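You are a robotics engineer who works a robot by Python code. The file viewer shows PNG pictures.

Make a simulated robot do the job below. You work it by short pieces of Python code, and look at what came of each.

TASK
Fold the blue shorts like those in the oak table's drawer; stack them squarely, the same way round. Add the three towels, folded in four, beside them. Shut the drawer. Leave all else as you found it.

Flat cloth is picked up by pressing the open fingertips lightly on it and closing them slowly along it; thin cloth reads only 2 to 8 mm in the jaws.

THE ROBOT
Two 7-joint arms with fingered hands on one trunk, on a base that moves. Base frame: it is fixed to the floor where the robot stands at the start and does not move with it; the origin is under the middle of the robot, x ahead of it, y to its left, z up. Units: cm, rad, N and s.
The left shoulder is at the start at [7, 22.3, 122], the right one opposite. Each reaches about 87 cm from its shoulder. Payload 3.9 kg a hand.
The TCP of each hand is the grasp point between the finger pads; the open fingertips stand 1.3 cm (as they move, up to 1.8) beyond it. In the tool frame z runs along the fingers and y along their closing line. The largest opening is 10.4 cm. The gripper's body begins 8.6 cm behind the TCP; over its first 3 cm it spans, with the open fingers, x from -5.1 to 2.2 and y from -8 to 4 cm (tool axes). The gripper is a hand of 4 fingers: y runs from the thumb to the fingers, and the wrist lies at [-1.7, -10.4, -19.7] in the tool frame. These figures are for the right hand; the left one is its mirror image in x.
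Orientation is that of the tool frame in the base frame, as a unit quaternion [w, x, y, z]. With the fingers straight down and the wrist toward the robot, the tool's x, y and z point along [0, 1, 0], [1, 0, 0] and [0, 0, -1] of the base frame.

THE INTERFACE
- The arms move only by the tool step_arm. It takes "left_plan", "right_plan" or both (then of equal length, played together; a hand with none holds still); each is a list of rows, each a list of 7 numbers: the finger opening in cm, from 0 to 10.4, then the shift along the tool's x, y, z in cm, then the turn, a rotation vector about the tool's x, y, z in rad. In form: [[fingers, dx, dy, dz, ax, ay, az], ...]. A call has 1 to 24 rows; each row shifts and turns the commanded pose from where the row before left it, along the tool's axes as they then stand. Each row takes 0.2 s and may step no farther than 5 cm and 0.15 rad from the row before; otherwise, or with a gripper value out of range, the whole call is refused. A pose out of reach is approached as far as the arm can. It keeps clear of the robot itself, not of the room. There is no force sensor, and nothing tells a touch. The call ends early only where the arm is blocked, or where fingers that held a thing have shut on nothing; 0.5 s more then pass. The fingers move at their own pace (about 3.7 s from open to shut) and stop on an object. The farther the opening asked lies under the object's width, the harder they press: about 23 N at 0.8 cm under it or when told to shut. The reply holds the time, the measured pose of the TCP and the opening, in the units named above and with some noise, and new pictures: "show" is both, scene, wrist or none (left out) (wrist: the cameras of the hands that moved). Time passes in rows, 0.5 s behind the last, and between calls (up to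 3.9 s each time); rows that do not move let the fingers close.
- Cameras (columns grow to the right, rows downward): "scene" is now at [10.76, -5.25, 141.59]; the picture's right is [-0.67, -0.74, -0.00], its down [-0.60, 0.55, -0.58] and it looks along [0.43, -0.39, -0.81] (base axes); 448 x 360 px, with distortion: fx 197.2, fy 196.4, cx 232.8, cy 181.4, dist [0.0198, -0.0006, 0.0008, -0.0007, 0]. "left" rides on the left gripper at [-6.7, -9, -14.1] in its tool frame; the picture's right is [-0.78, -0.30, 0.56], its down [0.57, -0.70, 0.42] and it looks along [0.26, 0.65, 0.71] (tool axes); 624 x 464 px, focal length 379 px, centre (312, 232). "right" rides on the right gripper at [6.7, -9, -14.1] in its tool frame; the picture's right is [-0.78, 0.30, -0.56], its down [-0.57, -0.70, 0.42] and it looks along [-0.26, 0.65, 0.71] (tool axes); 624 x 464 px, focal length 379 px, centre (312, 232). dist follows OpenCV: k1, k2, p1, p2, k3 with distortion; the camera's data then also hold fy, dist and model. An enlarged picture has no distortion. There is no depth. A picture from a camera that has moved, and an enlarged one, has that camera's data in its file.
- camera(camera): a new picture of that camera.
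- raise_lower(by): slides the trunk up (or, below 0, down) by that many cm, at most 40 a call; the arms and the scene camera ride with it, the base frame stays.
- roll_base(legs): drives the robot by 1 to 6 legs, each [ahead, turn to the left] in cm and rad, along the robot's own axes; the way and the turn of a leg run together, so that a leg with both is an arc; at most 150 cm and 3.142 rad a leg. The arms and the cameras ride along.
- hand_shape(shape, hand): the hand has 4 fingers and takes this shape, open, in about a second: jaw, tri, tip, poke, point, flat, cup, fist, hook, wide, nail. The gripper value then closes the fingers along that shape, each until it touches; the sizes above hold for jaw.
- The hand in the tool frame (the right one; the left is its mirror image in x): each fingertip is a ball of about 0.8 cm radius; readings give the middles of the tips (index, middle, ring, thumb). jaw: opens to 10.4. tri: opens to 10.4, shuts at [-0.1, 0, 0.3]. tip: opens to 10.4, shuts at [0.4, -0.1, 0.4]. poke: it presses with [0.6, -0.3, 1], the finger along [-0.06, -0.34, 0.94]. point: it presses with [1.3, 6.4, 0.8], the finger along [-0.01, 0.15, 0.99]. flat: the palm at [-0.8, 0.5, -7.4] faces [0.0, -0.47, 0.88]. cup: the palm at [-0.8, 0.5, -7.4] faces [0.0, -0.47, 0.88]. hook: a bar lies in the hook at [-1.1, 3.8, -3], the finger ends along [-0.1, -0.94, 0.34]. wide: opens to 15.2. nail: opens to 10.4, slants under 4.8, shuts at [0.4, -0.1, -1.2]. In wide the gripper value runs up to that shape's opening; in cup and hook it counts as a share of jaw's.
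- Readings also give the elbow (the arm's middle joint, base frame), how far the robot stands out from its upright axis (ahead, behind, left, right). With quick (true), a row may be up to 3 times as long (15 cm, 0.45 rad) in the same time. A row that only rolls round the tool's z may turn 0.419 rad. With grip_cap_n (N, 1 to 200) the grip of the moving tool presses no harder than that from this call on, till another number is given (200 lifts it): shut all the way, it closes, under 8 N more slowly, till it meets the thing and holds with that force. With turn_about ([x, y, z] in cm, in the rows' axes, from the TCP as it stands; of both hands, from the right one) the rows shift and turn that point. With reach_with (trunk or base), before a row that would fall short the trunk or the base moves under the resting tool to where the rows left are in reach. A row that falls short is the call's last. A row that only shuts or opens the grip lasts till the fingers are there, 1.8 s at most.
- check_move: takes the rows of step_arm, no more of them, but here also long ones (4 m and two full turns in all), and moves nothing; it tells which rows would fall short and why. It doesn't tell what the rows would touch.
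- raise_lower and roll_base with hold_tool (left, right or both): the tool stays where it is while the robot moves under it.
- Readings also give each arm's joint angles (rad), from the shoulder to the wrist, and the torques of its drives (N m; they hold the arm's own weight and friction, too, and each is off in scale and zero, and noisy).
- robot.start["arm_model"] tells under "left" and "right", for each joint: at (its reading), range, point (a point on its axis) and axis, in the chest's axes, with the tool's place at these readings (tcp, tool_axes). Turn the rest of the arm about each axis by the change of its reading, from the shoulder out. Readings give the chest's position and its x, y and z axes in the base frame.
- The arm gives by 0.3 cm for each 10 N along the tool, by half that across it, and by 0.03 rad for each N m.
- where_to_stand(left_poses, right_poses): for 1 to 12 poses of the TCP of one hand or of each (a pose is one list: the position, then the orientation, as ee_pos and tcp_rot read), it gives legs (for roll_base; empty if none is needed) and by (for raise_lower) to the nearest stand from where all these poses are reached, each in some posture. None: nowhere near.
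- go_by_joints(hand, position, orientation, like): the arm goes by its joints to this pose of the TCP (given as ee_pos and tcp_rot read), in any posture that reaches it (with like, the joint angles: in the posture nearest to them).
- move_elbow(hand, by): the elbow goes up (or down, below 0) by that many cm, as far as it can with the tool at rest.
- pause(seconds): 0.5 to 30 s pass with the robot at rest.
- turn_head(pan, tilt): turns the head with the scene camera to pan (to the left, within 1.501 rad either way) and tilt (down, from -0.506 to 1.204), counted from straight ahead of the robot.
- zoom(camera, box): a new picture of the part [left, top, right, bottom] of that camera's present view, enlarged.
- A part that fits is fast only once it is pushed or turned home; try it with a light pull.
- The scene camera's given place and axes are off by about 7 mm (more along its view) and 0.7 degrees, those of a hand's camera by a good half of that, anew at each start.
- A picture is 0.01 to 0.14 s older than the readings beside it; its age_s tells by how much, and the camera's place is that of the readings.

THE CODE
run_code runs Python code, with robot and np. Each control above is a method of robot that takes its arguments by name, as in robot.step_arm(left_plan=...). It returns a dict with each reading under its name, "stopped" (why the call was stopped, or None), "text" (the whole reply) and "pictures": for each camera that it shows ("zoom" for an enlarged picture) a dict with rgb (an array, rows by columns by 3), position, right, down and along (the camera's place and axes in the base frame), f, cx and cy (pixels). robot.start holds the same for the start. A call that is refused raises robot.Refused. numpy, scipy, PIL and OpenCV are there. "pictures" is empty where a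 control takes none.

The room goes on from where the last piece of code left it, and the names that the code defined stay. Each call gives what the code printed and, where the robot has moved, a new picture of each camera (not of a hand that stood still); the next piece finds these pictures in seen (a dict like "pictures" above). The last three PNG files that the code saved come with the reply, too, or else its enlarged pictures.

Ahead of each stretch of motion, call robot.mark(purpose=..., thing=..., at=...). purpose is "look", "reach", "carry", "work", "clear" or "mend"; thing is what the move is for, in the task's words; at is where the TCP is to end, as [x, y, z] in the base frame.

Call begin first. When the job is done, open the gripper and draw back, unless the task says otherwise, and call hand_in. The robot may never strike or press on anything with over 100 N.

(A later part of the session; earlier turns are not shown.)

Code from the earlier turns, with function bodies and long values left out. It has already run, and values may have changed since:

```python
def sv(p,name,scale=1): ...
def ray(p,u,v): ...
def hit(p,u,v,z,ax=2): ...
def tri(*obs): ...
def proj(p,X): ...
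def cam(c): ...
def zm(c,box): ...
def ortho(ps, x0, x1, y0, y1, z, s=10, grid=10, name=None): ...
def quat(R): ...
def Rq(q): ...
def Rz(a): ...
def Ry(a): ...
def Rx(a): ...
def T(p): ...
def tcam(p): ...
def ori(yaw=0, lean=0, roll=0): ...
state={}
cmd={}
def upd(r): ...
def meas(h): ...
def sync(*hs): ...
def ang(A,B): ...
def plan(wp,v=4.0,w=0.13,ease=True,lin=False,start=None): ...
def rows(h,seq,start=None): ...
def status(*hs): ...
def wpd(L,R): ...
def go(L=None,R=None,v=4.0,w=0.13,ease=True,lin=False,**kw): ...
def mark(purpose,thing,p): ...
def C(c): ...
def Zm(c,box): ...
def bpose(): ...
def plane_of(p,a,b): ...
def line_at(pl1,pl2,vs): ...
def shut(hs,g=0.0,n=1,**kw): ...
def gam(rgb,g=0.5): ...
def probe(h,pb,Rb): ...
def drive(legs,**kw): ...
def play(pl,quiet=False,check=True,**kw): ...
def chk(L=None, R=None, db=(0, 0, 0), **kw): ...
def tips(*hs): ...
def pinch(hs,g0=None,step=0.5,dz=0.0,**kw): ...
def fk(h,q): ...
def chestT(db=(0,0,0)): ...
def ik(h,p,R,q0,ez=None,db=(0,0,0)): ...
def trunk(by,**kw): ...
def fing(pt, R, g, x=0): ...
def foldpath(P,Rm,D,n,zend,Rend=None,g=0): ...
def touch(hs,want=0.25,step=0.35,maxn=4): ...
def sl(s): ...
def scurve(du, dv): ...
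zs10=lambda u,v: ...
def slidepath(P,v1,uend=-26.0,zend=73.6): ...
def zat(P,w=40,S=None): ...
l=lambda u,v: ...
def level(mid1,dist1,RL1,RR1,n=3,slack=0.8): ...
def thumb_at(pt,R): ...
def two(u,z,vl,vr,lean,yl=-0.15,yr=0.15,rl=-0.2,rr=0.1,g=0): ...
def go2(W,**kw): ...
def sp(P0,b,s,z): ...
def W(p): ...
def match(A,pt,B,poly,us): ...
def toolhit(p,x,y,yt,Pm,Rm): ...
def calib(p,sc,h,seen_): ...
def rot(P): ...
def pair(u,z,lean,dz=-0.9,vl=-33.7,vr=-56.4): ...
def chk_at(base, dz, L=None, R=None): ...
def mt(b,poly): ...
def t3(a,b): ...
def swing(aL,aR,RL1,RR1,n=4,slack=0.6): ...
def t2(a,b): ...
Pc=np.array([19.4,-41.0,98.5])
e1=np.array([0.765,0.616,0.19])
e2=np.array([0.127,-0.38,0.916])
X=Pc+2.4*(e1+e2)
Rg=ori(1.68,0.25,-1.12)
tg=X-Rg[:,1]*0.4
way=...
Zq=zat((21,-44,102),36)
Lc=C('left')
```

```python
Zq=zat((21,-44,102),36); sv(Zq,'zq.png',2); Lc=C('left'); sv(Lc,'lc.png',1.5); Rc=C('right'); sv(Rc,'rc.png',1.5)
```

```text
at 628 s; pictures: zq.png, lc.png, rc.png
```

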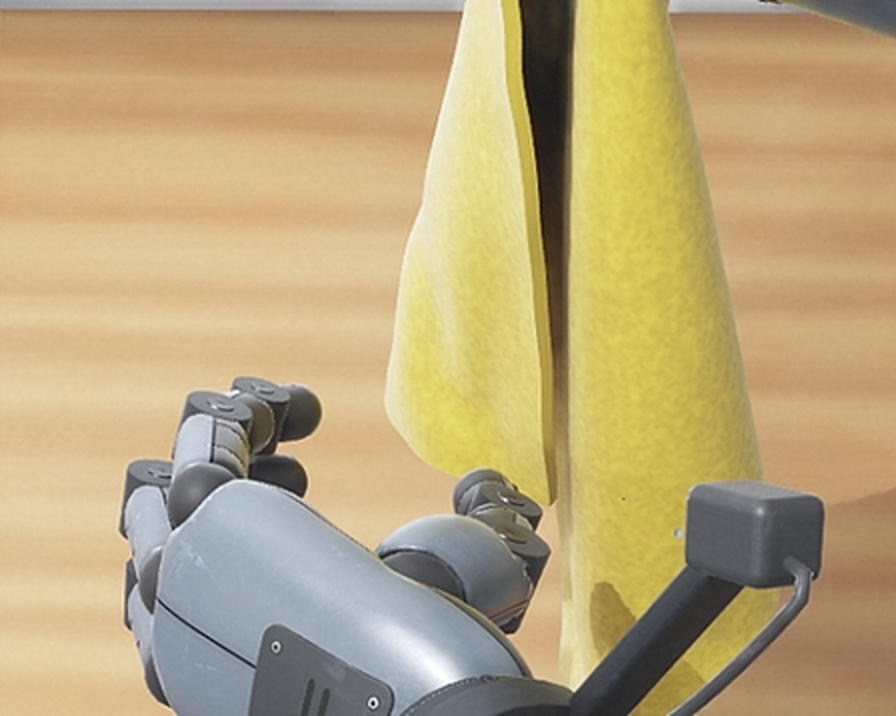

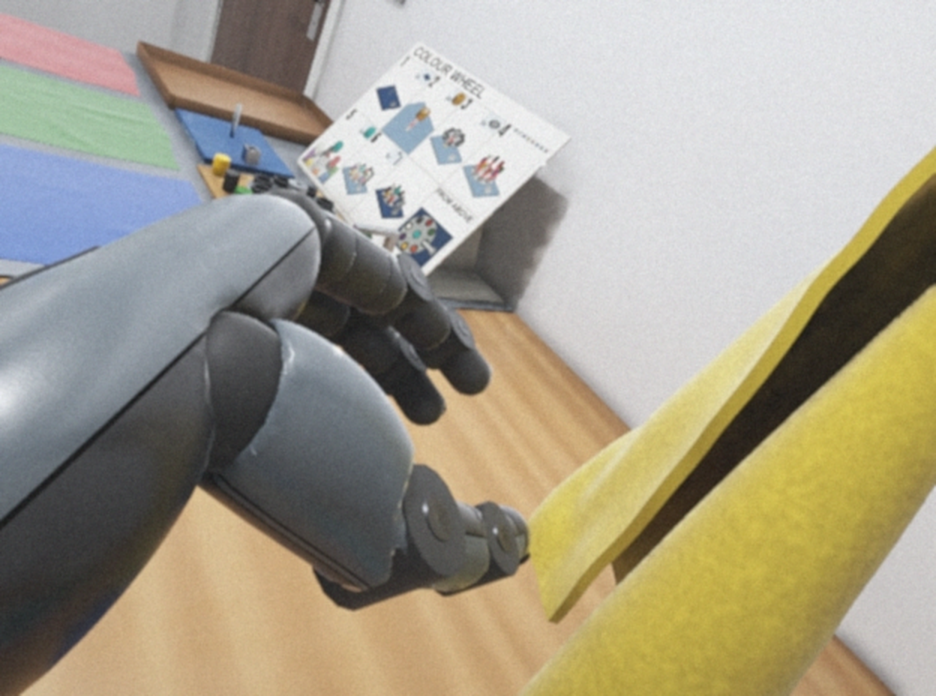

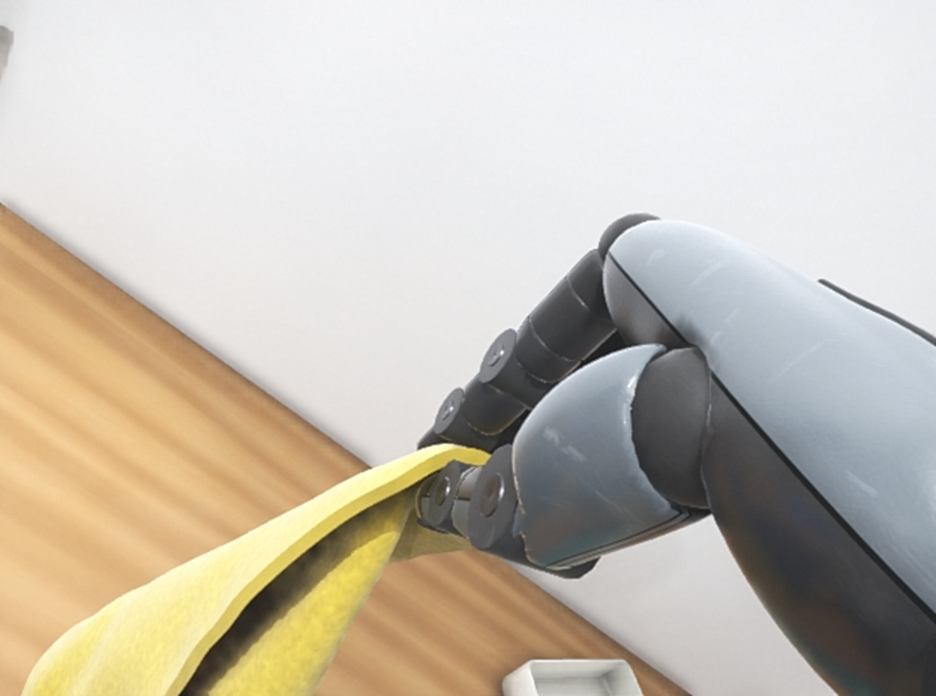

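```python
oz=calib(Zq,2,'left',dict(index=(296,412),middle=(281,478),thumb=(481,494)))
print(oz,np.round(Lc['position'],1))
for n,a,b in [('P',(551,504),(554,622)),('root',(388,412),(530,522))]:
    X,e=t2(a,b); print(n,X.round(1),e,np.linalg.norm(X-cmd['right'][0]).round(1))
for b in [(600,560),(640,520),(700,445),(780,350),(860,245)]: mt(b,[(551,504),(547,400),(540,290),(528,180),(515,60),(510,0)])
print('bottom')
for b in [(545,600),(535,565)]: mt(b,[(551,504),(490,490),(440,470),(410,445),(388,412)])
print('tube left')
for b in [(530,690),(600,605),(700,495),(800,405),(930,290)]: mt(b,[(560,716),(560,600),(566,450),(570,300),(573,100),(576,0)])
print('tube right')
for b in [(790,690),(850,610),(930,490)]: mt(b,[(778,640),(763,470),(735,330),(705,180),(670,20)])
```

```text
[-10.34   8.69] [  3.7 -49.7 112.9]
P [ 18.7 -46.   98.2] [0.06, 0.06] 23.0
root [ 25.8 -40.5  94.6] [0.45, 0.45] 27.2
(600, 560) [ 18.3 -46.  101.7] [0.01, 0.01] [548. 421.]
(640, 520) [ 19.  -45.9 103.3] [0.01, 0.01] [545. 363.]
(700, 445) [ 19.1 -45.8 106.3] [0.0, 0.0] [538. 273.]
(780, 350) [ 20.3 -45.5 109.3] [0.0, 0.0] [525. 149.]
(860, 245) [ 20.5 -45.3 112.5] [0.0, 0.0] [513.  38.]
bottom
(545, 600) [ 22.5 -44.2  94.9] [0.0, 0.0] [499. 492.]
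(535, 565) [ 23.1 -42.7  95. ] [0.0, 0.0] [453. 475.]
tube left
(530, 690) [ 22.6 -46.1  91. ] [0.01, 0.01] [561. 577.]
(600, 605) [ 20.  -46.4  99.2] [0.01, 0.01] [566. 446.]
(700, 495) [ 19.2 -46.6 105.1] [0.0, 0.0] [570. 304.]
(800, 405) [ 20.6 -46.7 108.4] [0.0, 0.0] [572. 172.]
(930, 290) [ 22.1 -46.8 112.3] [0.0, 0.0] [576.   5.]
tube right
(790, 690) [ 23.2 -51.4 100.5] [0.01, 0.01] [736. 337.]
(850, 610) [ 22.4 -50.8 104.3] [0.01, 0.01] [720. 253.]
(930, 490) [ 23.4 -49.9 108. ] [0.0, 0.0] [692. 118.]
at 628 s; pictures: none, as the robot has not moved
```

```python
Rg=ori(1.55,0.1,-1.13)
th=lambda p,g=3.4: np.array(p,float)+Rg[:,1]*(g/2+0.8)-Rg[:,2]*0.25
way=[(th((15.6,-47.0,101.4)),ori(1.48,0.12,-1.13),3.4),(th((17.2,-47.6,101.0)),Rg,3.4)]
chk(L=way+[(th((20.9,-45.7,100.7)),Rg,3.4)])
mark('reach','yellow towel',th((20.9,-45.7,100.7)))
go(L=way,v=2.5)
Zq=zat((20,-45,102),30); sv(Zq,'zq.png',2); Lc=C('left'); sv(Lc,'lc.png',1.5)
```

```text
4 rows; ['every row is in reach']
left at [ 17.19 -45.   101.28] err [ 0.17  0.12 -0.08] aerr 0.005 gap 3.35 q [ 0.5  -0.01 -0.87  1.22 -0.91 -1.64  2.85] tq [13.21 -4.27  2.41  7.81 -1.32  0.04 -0.08]
at 630 s; pictures: scene, left, zq.png, lc.png
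```

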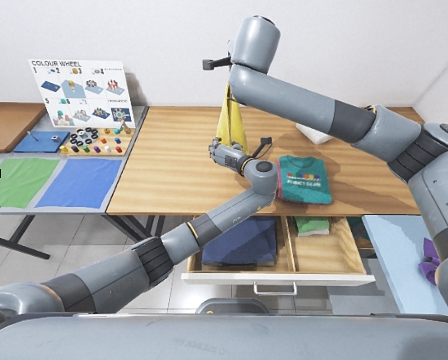

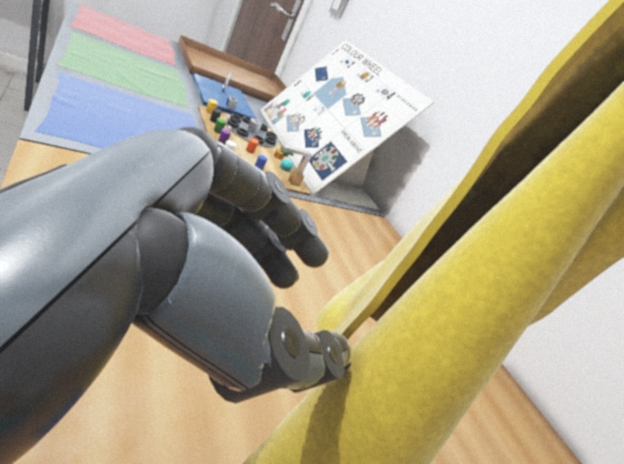

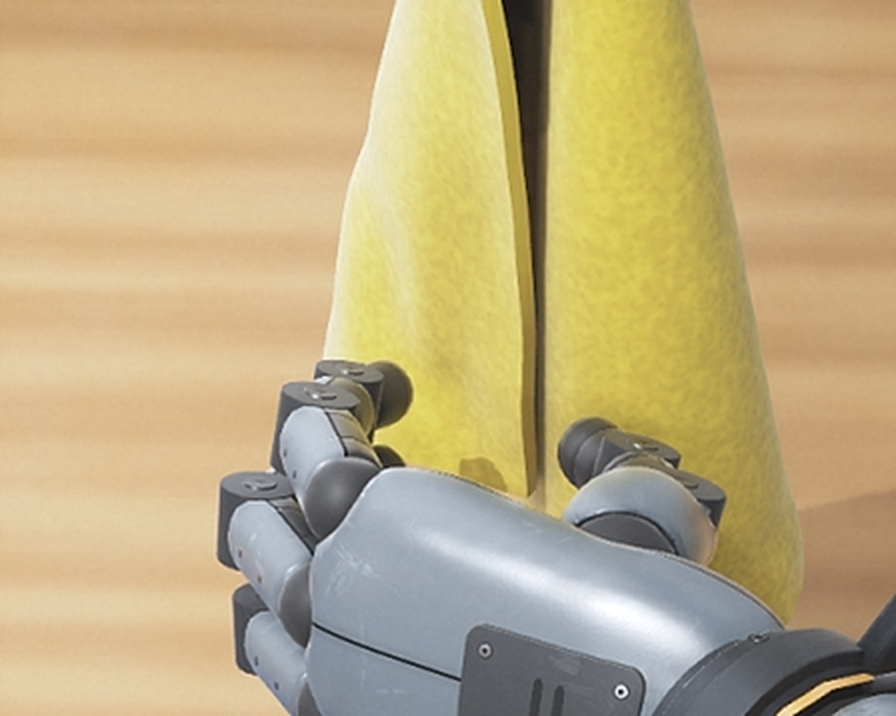

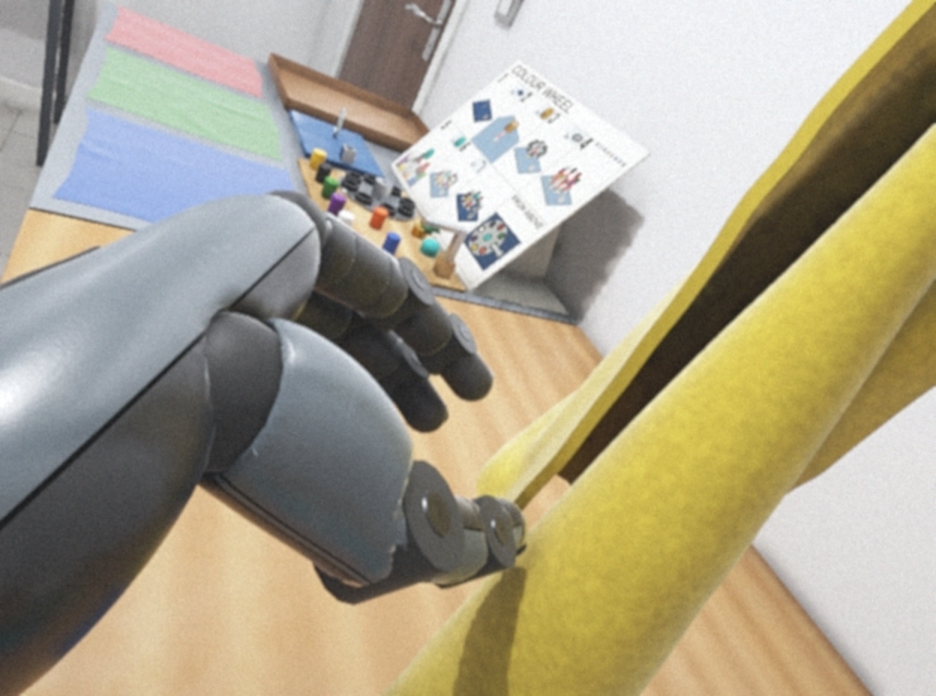

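```python
way=[(th((18.7,-47.25,100.9)),Rg,3.4),(th((19.9,-46.2,100.8)),Rg,3.4),(th((21.0,-45.3,100.7)),Rg,3.4)]
go(L=way,v=1.3,lin=True)
Zq=zat((20,-45,102),30); sv(Zq,'zq.png',2); Lc=C('left'); sv(Lc,'lc.png',1.5)
```

```text
left at [ 21.02 -42.83 101.01] err [ 0.2  -0.01 -0.05] aerr 0.003 gap 3.35 q [ 0.57  0.02 -0.84  1.14 -0.85 -1.56  2.87] tq [14.26 -2.96  2.58  7.69 -1.45 -0.16 -0.06]
at 634 s; pictures: scene, left, zq.png, lc.png
```

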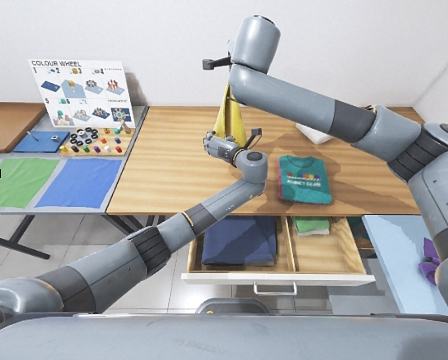

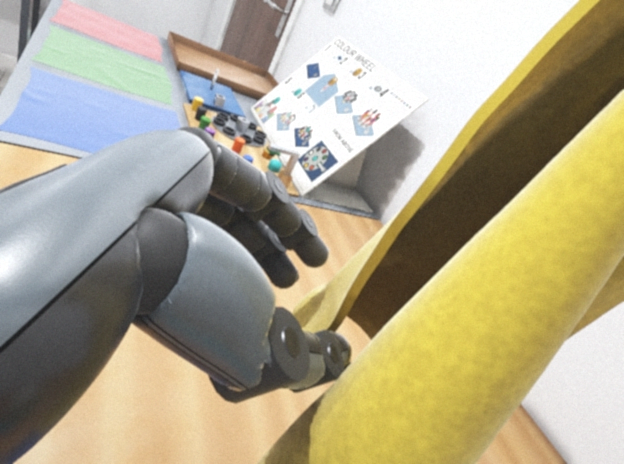

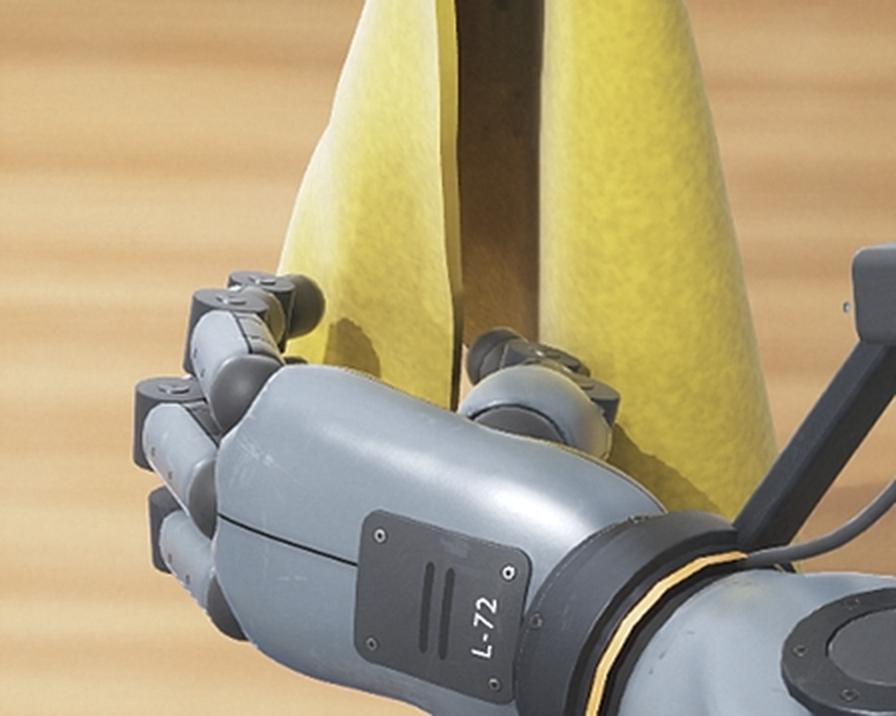

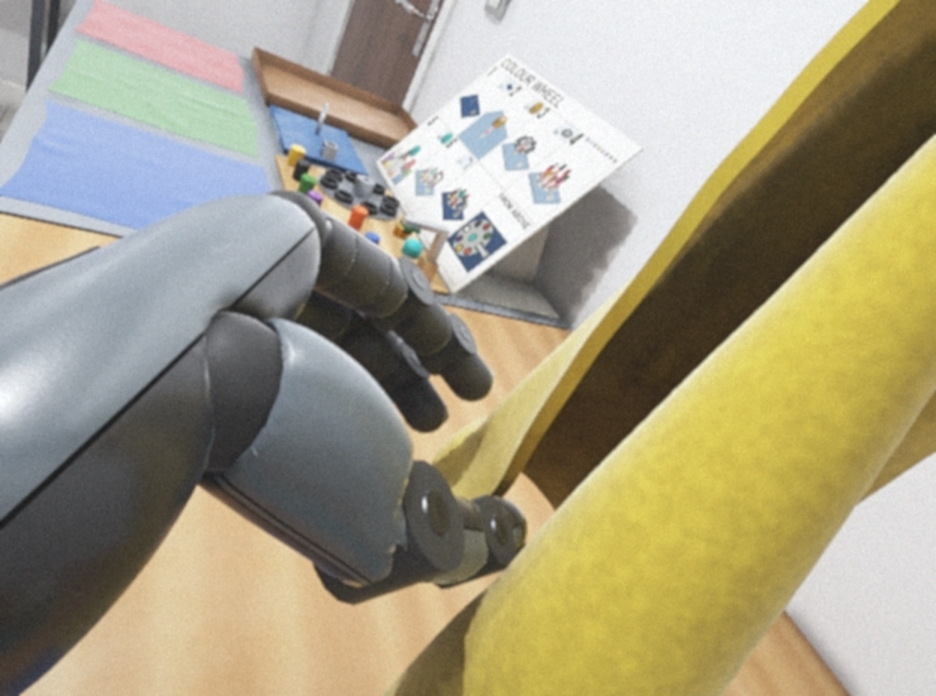

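```python
oz=calib(Zq,2,'left',dict(index=(298,304),thumb=(494,357)))
olc=calib(Lc,1.5,'left',dict(index=(470,377),middle=(425,408),thumb=(502,530)))
print(oz,olc)
Pm,Rm=meas('left')
def mt2(b,poly):
    poly=np.array(poly,float); best=None
    for i in range(len(poly)-1):
        for s in np.linspace(0,1,40):
            a=poly[i]+(poly[i+1]-poly[i])*s; X,e=t2(a,b)
            if best is None or e[0]<best[1][0]: best=(X,e,a)
    print(b,best[0].round(1),best[1],best[2].round(),'tool',(Rm.T@(best[0]-Pm)).round(1))
for b in [(500,492),(515,470),(545,420),(600,335),(700,210)]: mt2(b,[(452,450),(456,400),(457,310),(451,200),(447,80),(447,0)])
print(np.array(state['left_fingertips']))
Zl=Zm('left',[260,250,400,380]); sv(Zl,'zl.png',1.5)
```

```text
[-9.84 10.09] [4.81 7.68]
(500, 492) [ 21.7 -44.4 100.9] [0.0, 0.0] [457. 340.] tool [-0.3 -1.6  0.6]
(515, 470) [ 21.6 -44.5 101.9] [0.01, 0.01] [457. 310.] tool [-1.2 -1.5  0.1]
(545, 420) [ 21.4 -44.5 104. ] [0.0, 0.0] [454. 248.] tool [-3.  -1.3 -1. ]
(600, 335) [ 21.2 -44.5 106.9] [0.01, 0.01] [449. 151.] tool [-5.5 -1.1 -2.4]
(700, 210) [ 21.3 -44.6 110.5] [0.0, 0.0] [447.  12.] tool [-8.8 -0.8 -3.8]
[[-0.88  2.49  0.39]
 [ 1.1   2.46  0.48]
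 [ 3.25  2.55 -0.01]
 [-0.07 -2.69  0.43]]
at 637 s; pictures: zl.png
```

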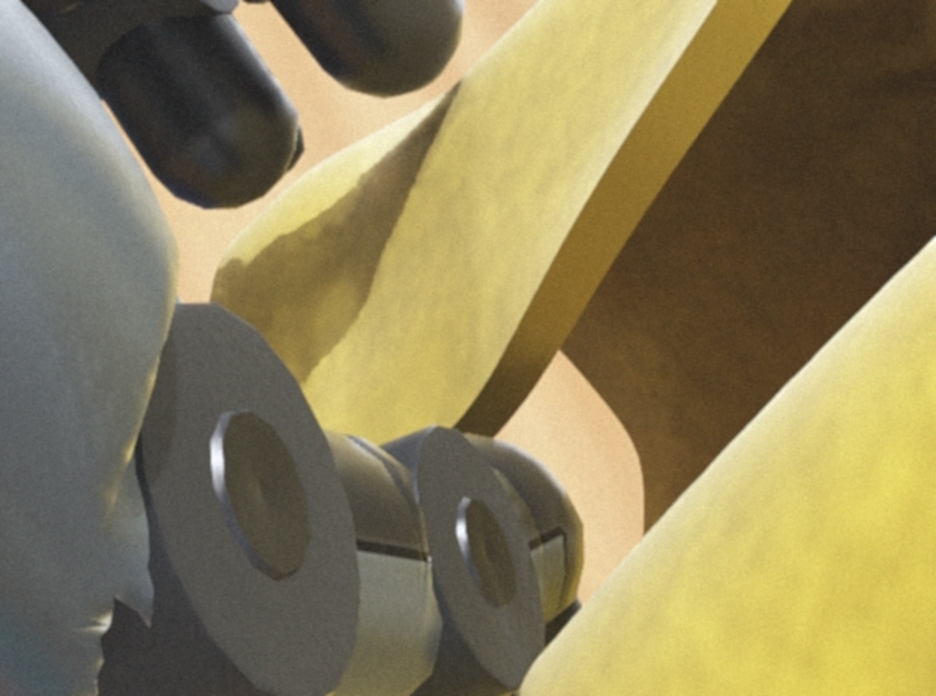

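```python
go(L=[(th((21.2,-46.9,100.7)),Rg,3.4)],v=1.3,lin=True)
Zq=zat((20,-45,102),30); sv(Zq,'zq.png',2); Lc=C('left'); sv(Lc,'lc.png',1.5)
```

```text
left at [ 21.2  -44.41 100.91] err [ 0.18  0.01 -0.15] aerr 0.003 gap 3.35 q [ 0.6  -0.02 -0.84  1.08 -0.85 -1.57  2.89] tq [15.55 -3.86  2.76  7.69 -1.37 -0.13 -0.08]
at 639 s; pictures: scene, left, zq.png, lc.png
```

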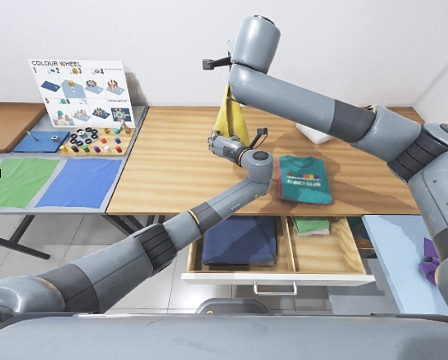

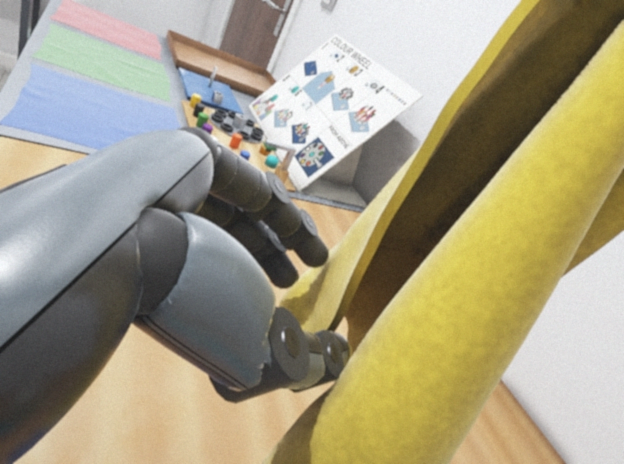

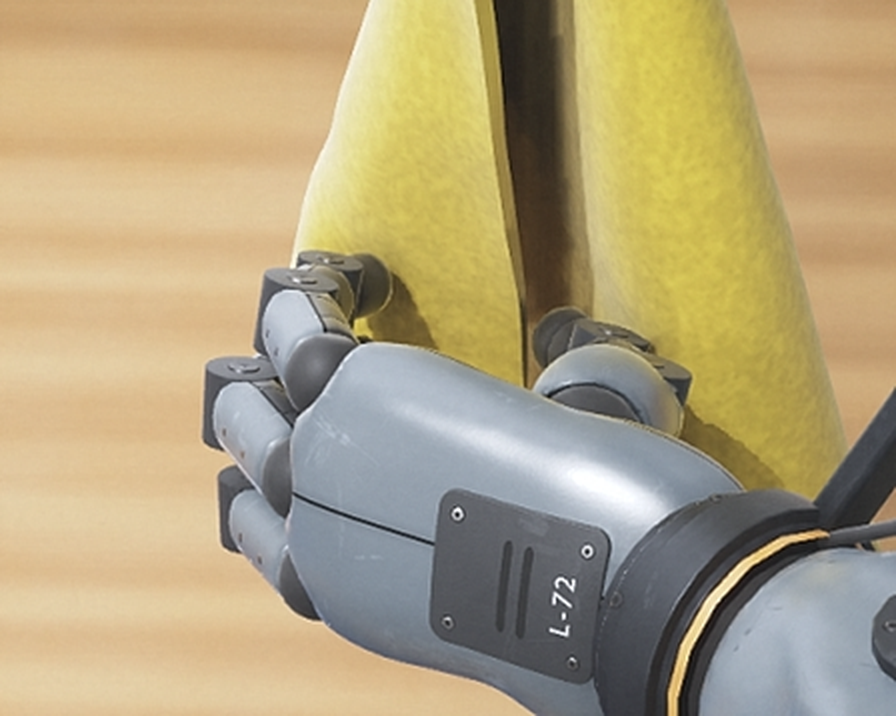

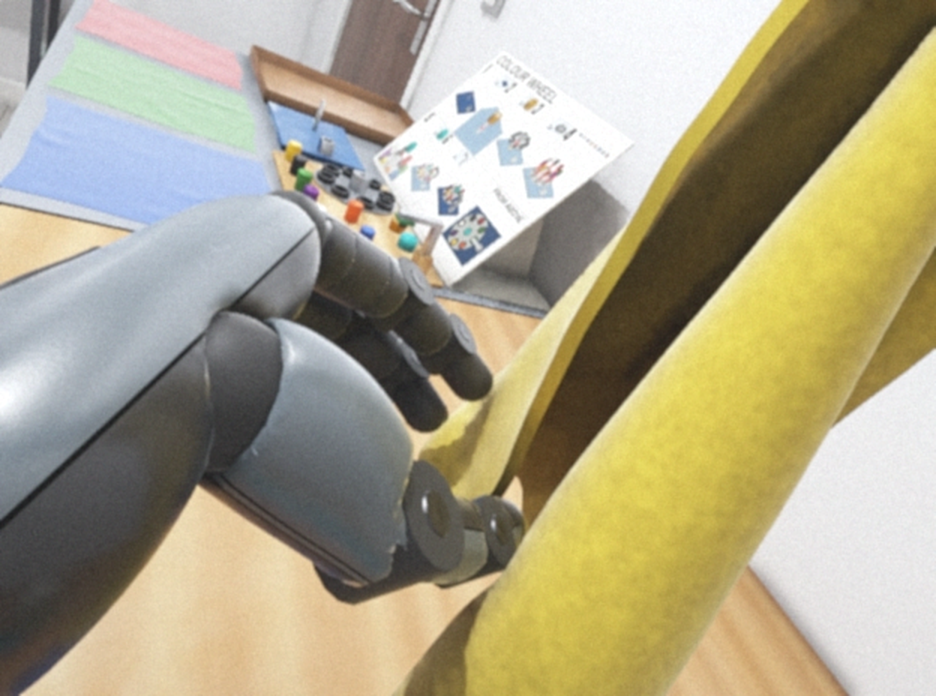

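```python
wr=[((20.0,-49.0,120.5),ori(-0.55,0.35,0.1),0)]
chk(R=wr,v=1.5,w=0.08)
go(R=wr,v=1.5,w=0.08)
Zq=zat((20,-45,102),30); sv(Zq,'zq.png',2); Lc=C('left'); sv(Lc,'lc.png',1.5)
```

```text
9 rows; ['every row is in reach']
right at [ 20.23 -48.96 120.42] err [ 0.23  0.04 -0.08] aerr 0.004 gap 0.0 q [ 1.24  0.45 -1.03  1.64  0.28 -1.85  1.64] tq [19.3   2.3   9.07  2.07 -1.38  0.2   0.03]
at 642 s; pictures: scene, right, zq.png, lc.png
```

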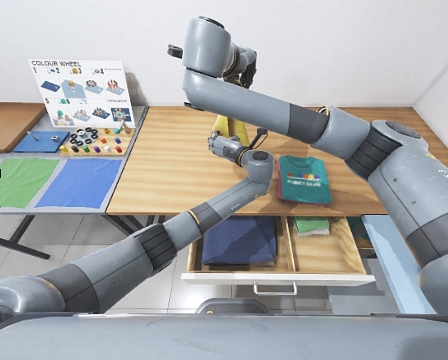

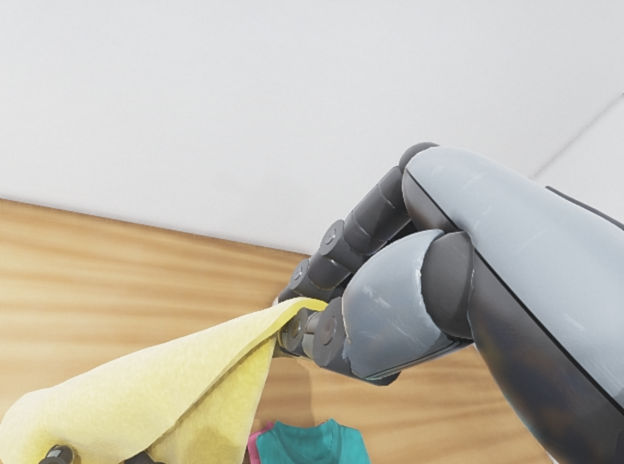

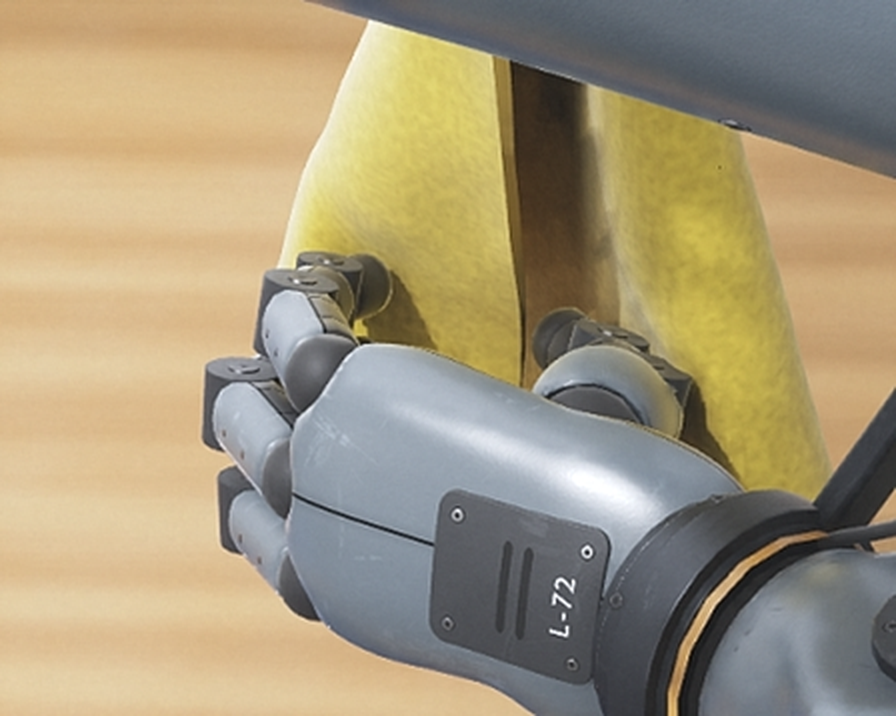

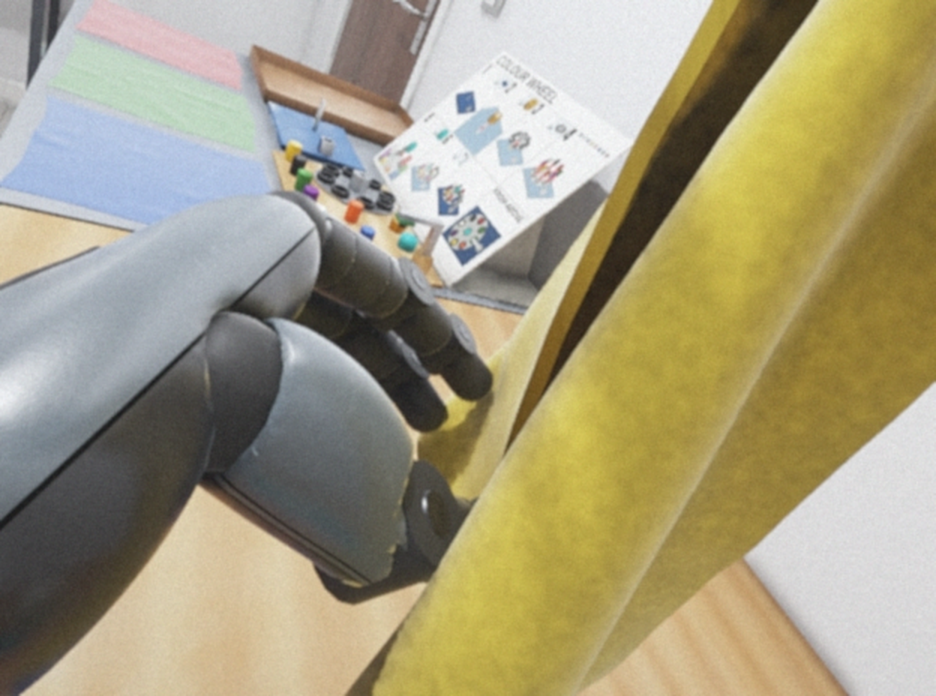

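```python
pL=cmd['left'][0].copy()
play({'left':[(pL,Rg,6.6),(pL,Rg,6.6),(pL,Rg,6.6)]})
Zq=zat((20,-45,102),30); sv(Zq,'zq.png',2); Lc=C('left'); sv(Lc,'lc.png',1.5); Rc=C('right'); sv(Rc,'rc.png',1.5)
```

```text
left at [ 21.21 -44.43 100.98] err [ 0.18 -0.01 -0.08] aerr 0.004 gap 6.67 q [ 0.6  -0.02 -0.84  1.08 -0.85 -1.57  2.89] tq [14.98 -3.73  2.59  7.39 -1.43 -0.13 -0.06]
at 646 s; pictures: scene, left, zq.png, lc.png, rc.png
```

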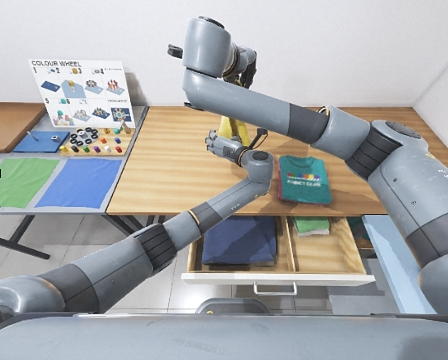

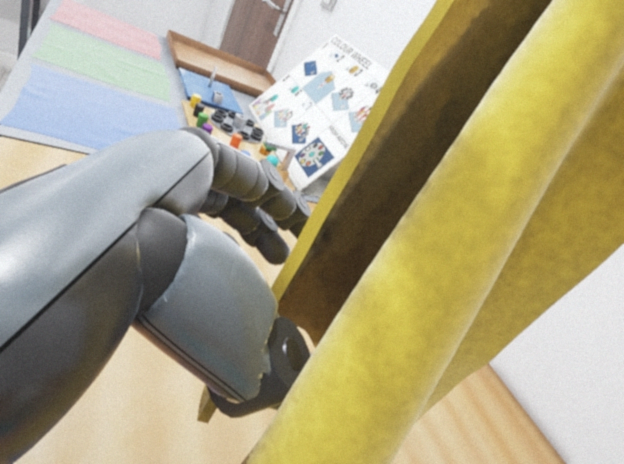

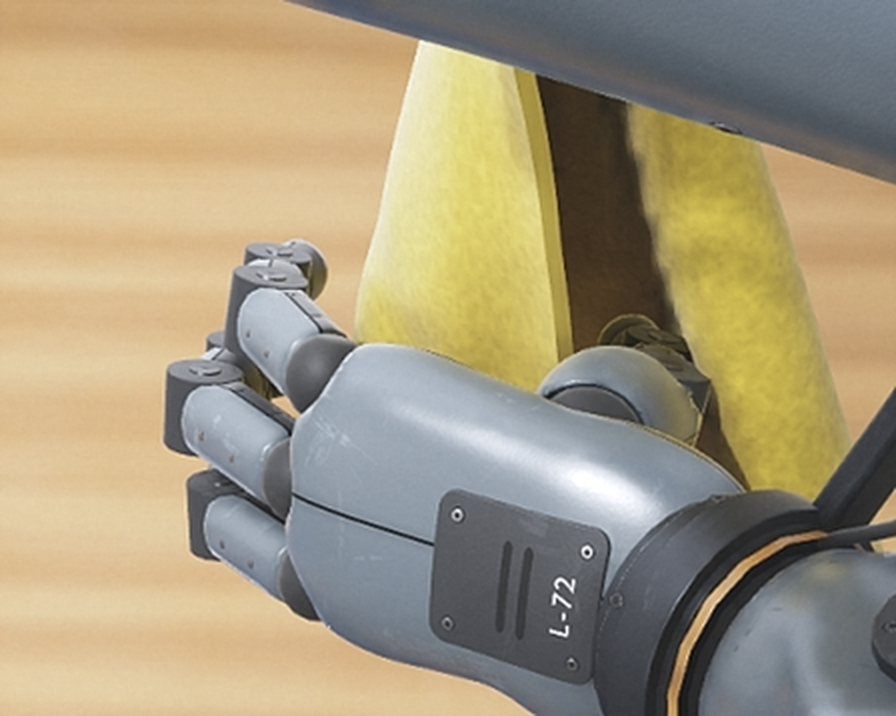

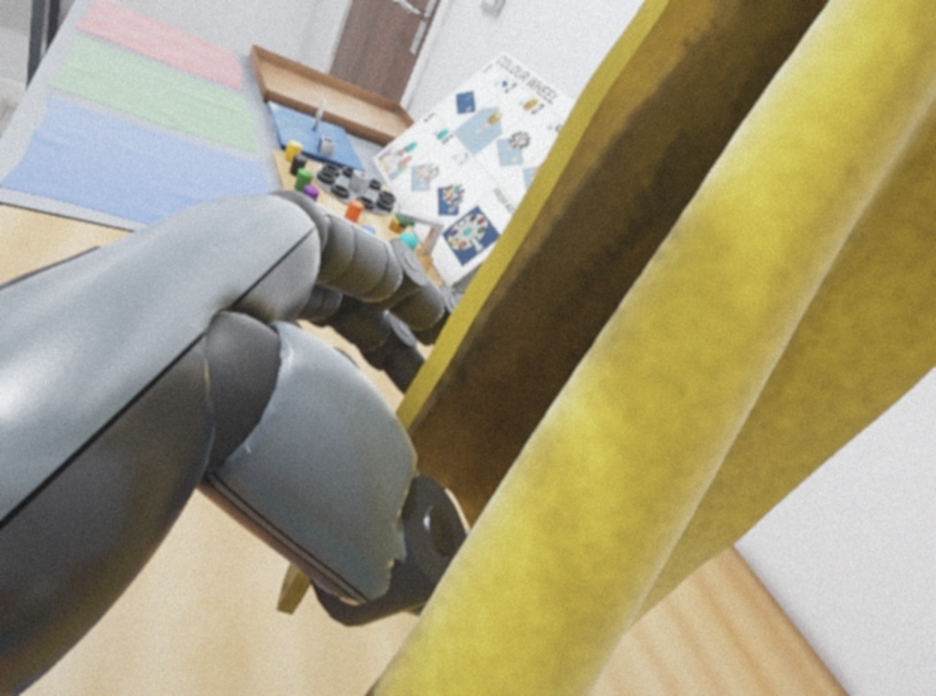

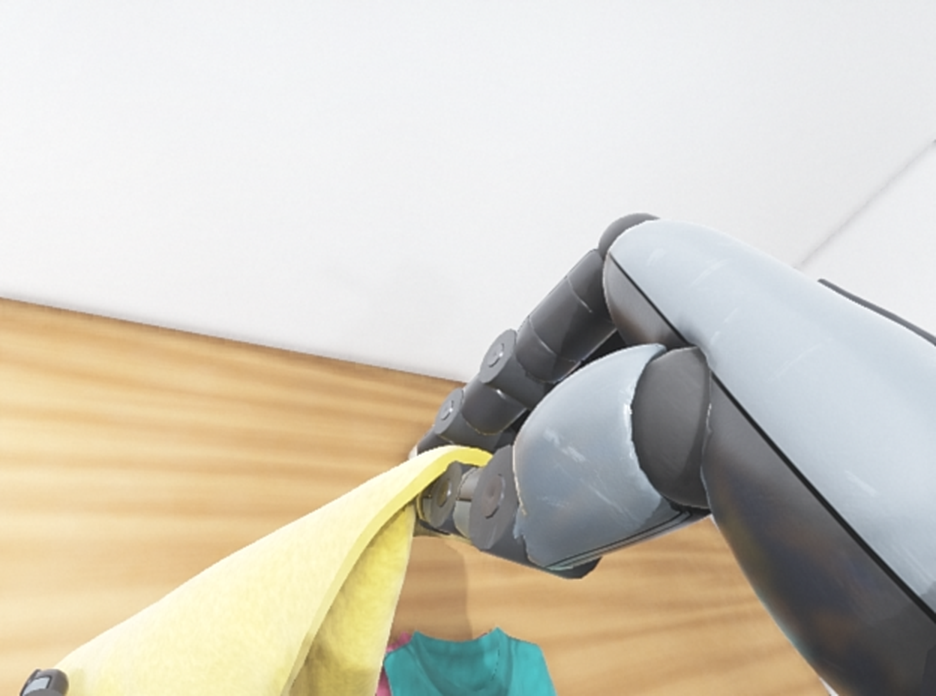

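```python
Zq=zat((20,-45,102),30); sv(Zq,'zq.png',2); Lc=C('left'); sv(Lc,'lc.png',1.5)
Pm,Rm=meas('left')
for b in [(405,415),(450,335),(520,230),(600,85)]: mt2(b,[(570,480),(566,400),(562,330),(550,230),(538,140),(525,70)])
for yt in (-3,-2.3,-1.5): print(yt,toolhit(Lc,*(np.array((285,611))/1.5+olc),yt,Pm,Rm).round(1))
```

```text
(405, 415) [ 16.6 -47.1 104.8] [0.0, 0.0] [563. 344.] tool [-1.8 -2.3 -5.9]
(450, 335) [ 16.7 -46.9 106.8] [0.01, 0.01] [555. 271.] tool [-3.6 -2.  -6.6]
(520, 230) [ 17.2 -46.7 109.1] [0.01, 0.01] [542. 172.] tool [-5.8 -1.5 -7.2]
(600, 85) [ 17.3 -46.4 111.6] [0.05, 0.05] [525.  70.] tool [-8.1 -0.9 -8.1]
-3 [ 5. -3. -3.]
-2.3 [ 6.4 -2.3 -1.7]
-1.5 [ 7.9 -1.5 -0.2]
at 646 s; pictures: zq.png, lc.png
```

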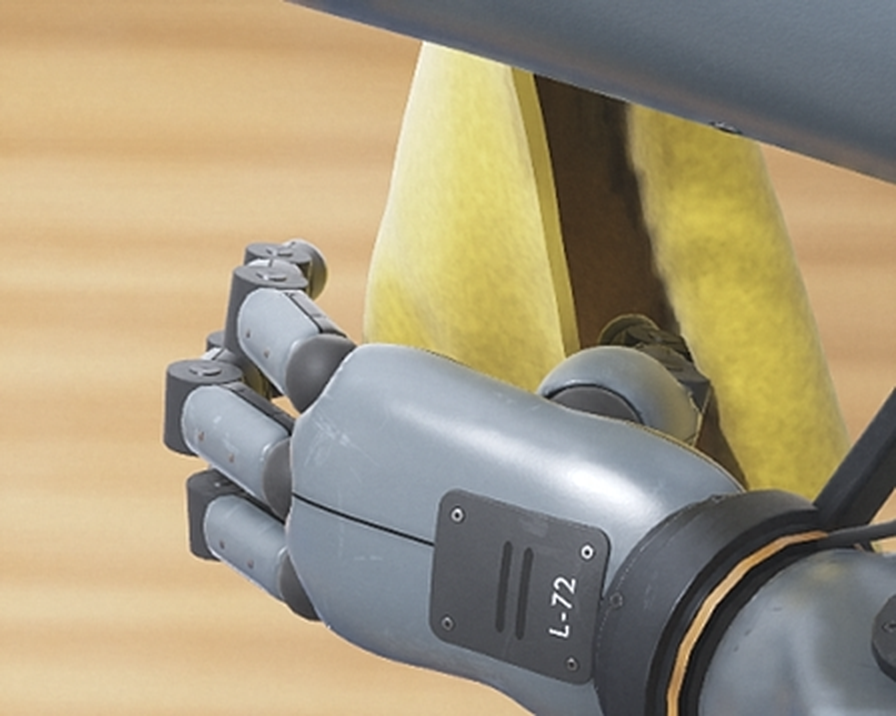

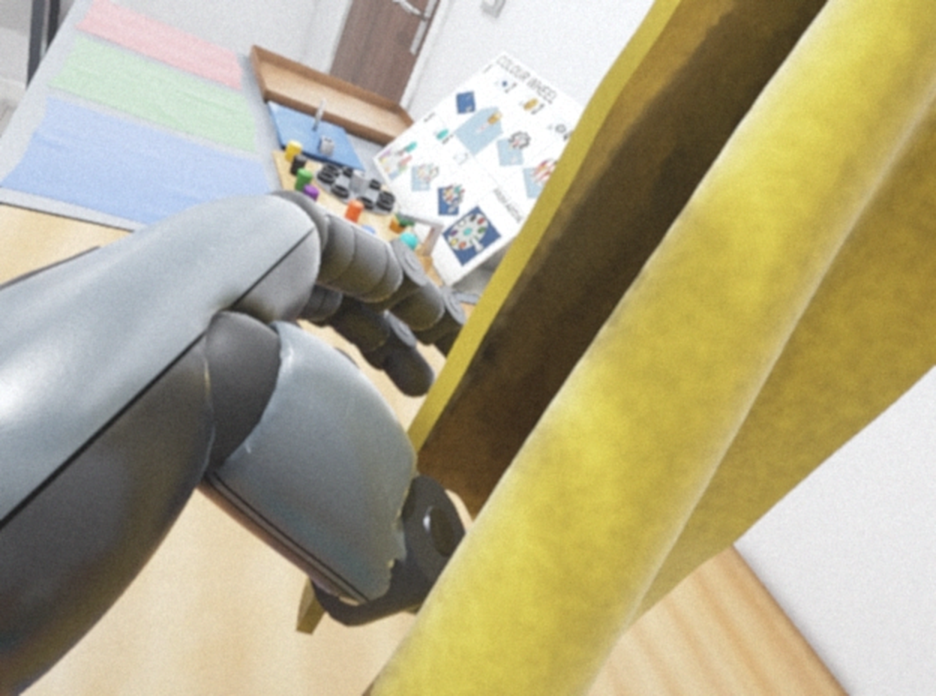

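```python
p1=np.array([19.1,-44.7,100.9])
play({'left':[(pL+(p1-pL)*s,Rg,g) for s,g in [(0.3,5.6),(0.7,4.6),(1,3.6),(1,3.2)]]})
Zq=zat((20,-45,102),30); sv(Zq,'zq.png',2); Lc=C('left'); sv(Lc,'lc.png',1.5)
```

```text
left at [ 19.3  -44.71 100.78] err [ 0.2  -0.01 -0.12] aerr 0.003 gap 2.08 q [ 0.55 -0.02 -0.86  1.15 -0.88 -1.6   2.88] tq [14.46 -4.64  2.59  7.51 -1.41 -0.07 -0.04]
at 649 s; pictures: scene, left, zq.png, lc.png
```

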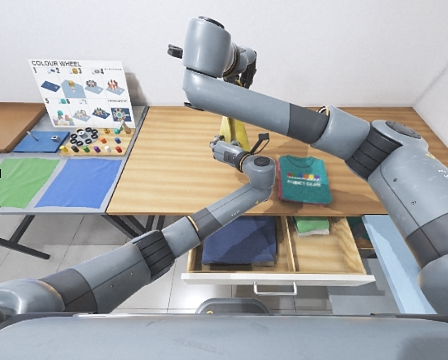

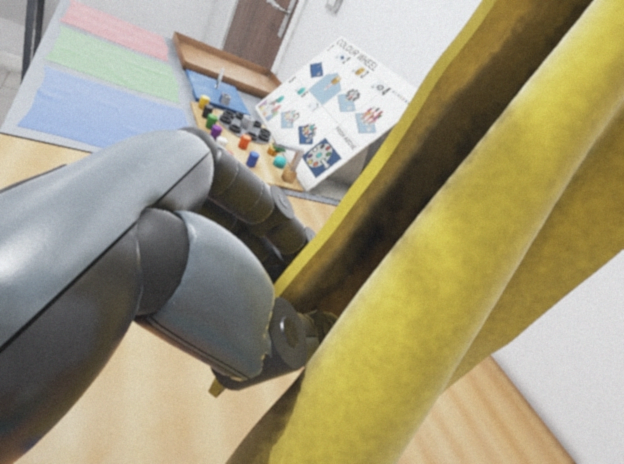

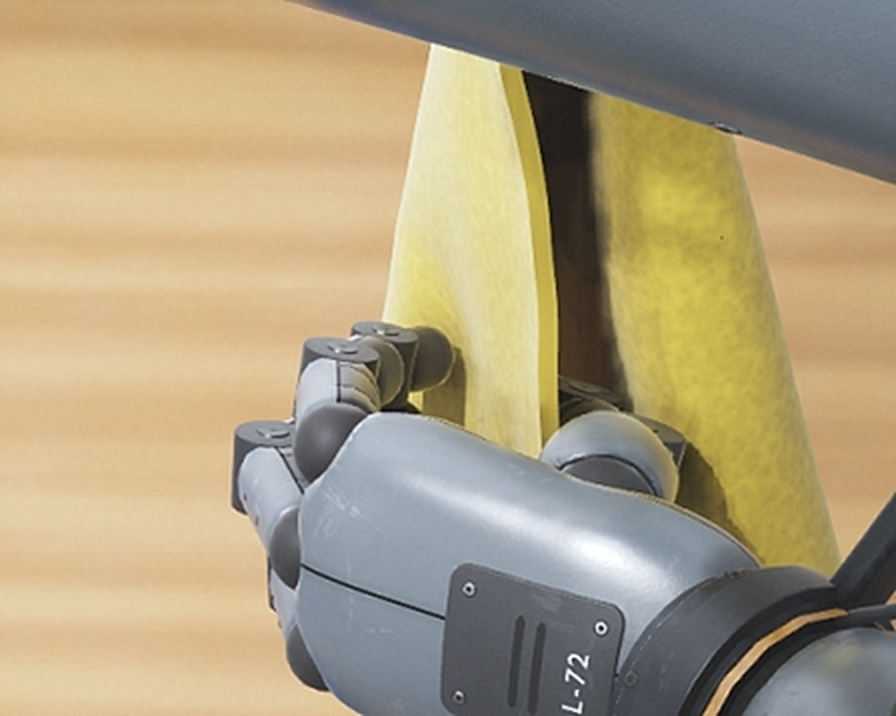

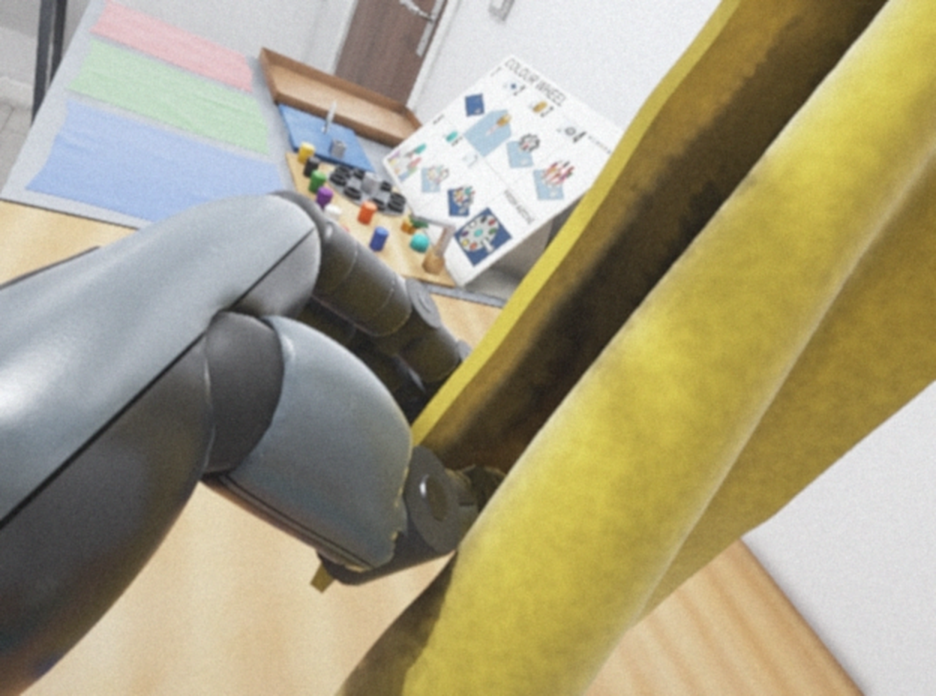

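```python
Pm,Rm=meas('left'); print(np.array(state['left_fingertips']))
for b in [(420,432),(460,380),(520,300),(600,175)]: mt2(b,[(548,520),(548,430),(549,330),(543,240),(528,150),(510,65)])
for yt in (-3,-2.3,-1.5): print(yt,toolhit(Lc,*(np.array((317,588))/1.5+olc),yt,Pm,Rm).round(1))
Lc=C('left'); sv(Lc,'lc.png',1.5)
```

```text
[[-0.75  1.23  0.27]
 [ 1.1   1.83  0.29]
 [ 3.15  1.54 -0.06]
 [-0.12 -0.87  0.  ]]
(420, 432) [ 15.8 -46.7 103.5] [0.0, 0.0] [548. 415.] tool [-1.2 -1.8 -4.4]
(460, 380) [ 16.  -46.8 105.2] [0.0, 0.0] [549. 351.] tool [-2.8 -1.7 -4.9]
(520, 300) [ 16.3 -46.7 107.4] [0.01, 0.01] [545. 263.] tool [-4.9 -1.4 -5.6]
(600, 175) [ 16.7 -46.4 110.2] [0.0, 0.0] [527. 146.] tool [-7.5 -0.8 -6.4]
-3 [ 3.7 -3.  -3.1]
-2.3 [ 4.9 -2.3 -1.8]
-1.5 [ 6.3 -1.5 -0.4]
at 651 s; pictures: lc.png
```

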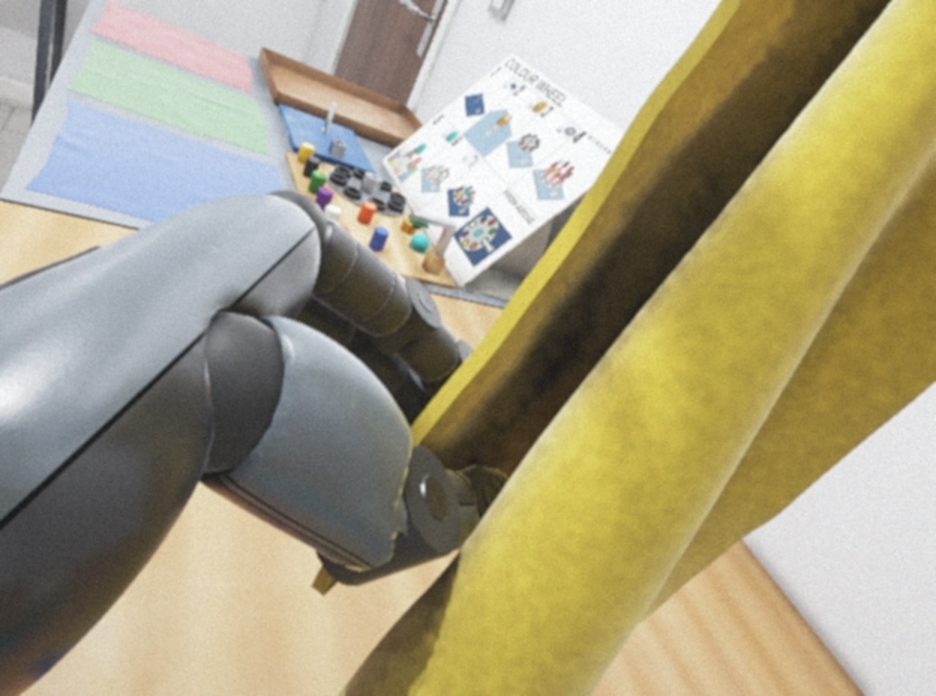

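```python
play({'left':[(p1,Rg,5.0),(p1,Rg,5.0)]})
robot.pause(seconds=0.5)
Zq=zat((20,-45,102),30); sv(Zq,'zq.png',2); Lc=C('left'); sv(Lc,'lc.png',1.5)
```

```text
left at [ 19.3  -44.71 100.78] err [ 0.2  -0.01 -0.12] aerr 0.003 gap 4.94 q [ 0.55 -0.02 -0.86  1.15 -0.88 -1.6   2.88] tq [14.17 -4.09  2.37  7.47 -1.4  -0.13 -0.06]
at 654 s; pictures: scene, left, zq.png, lc.png
```

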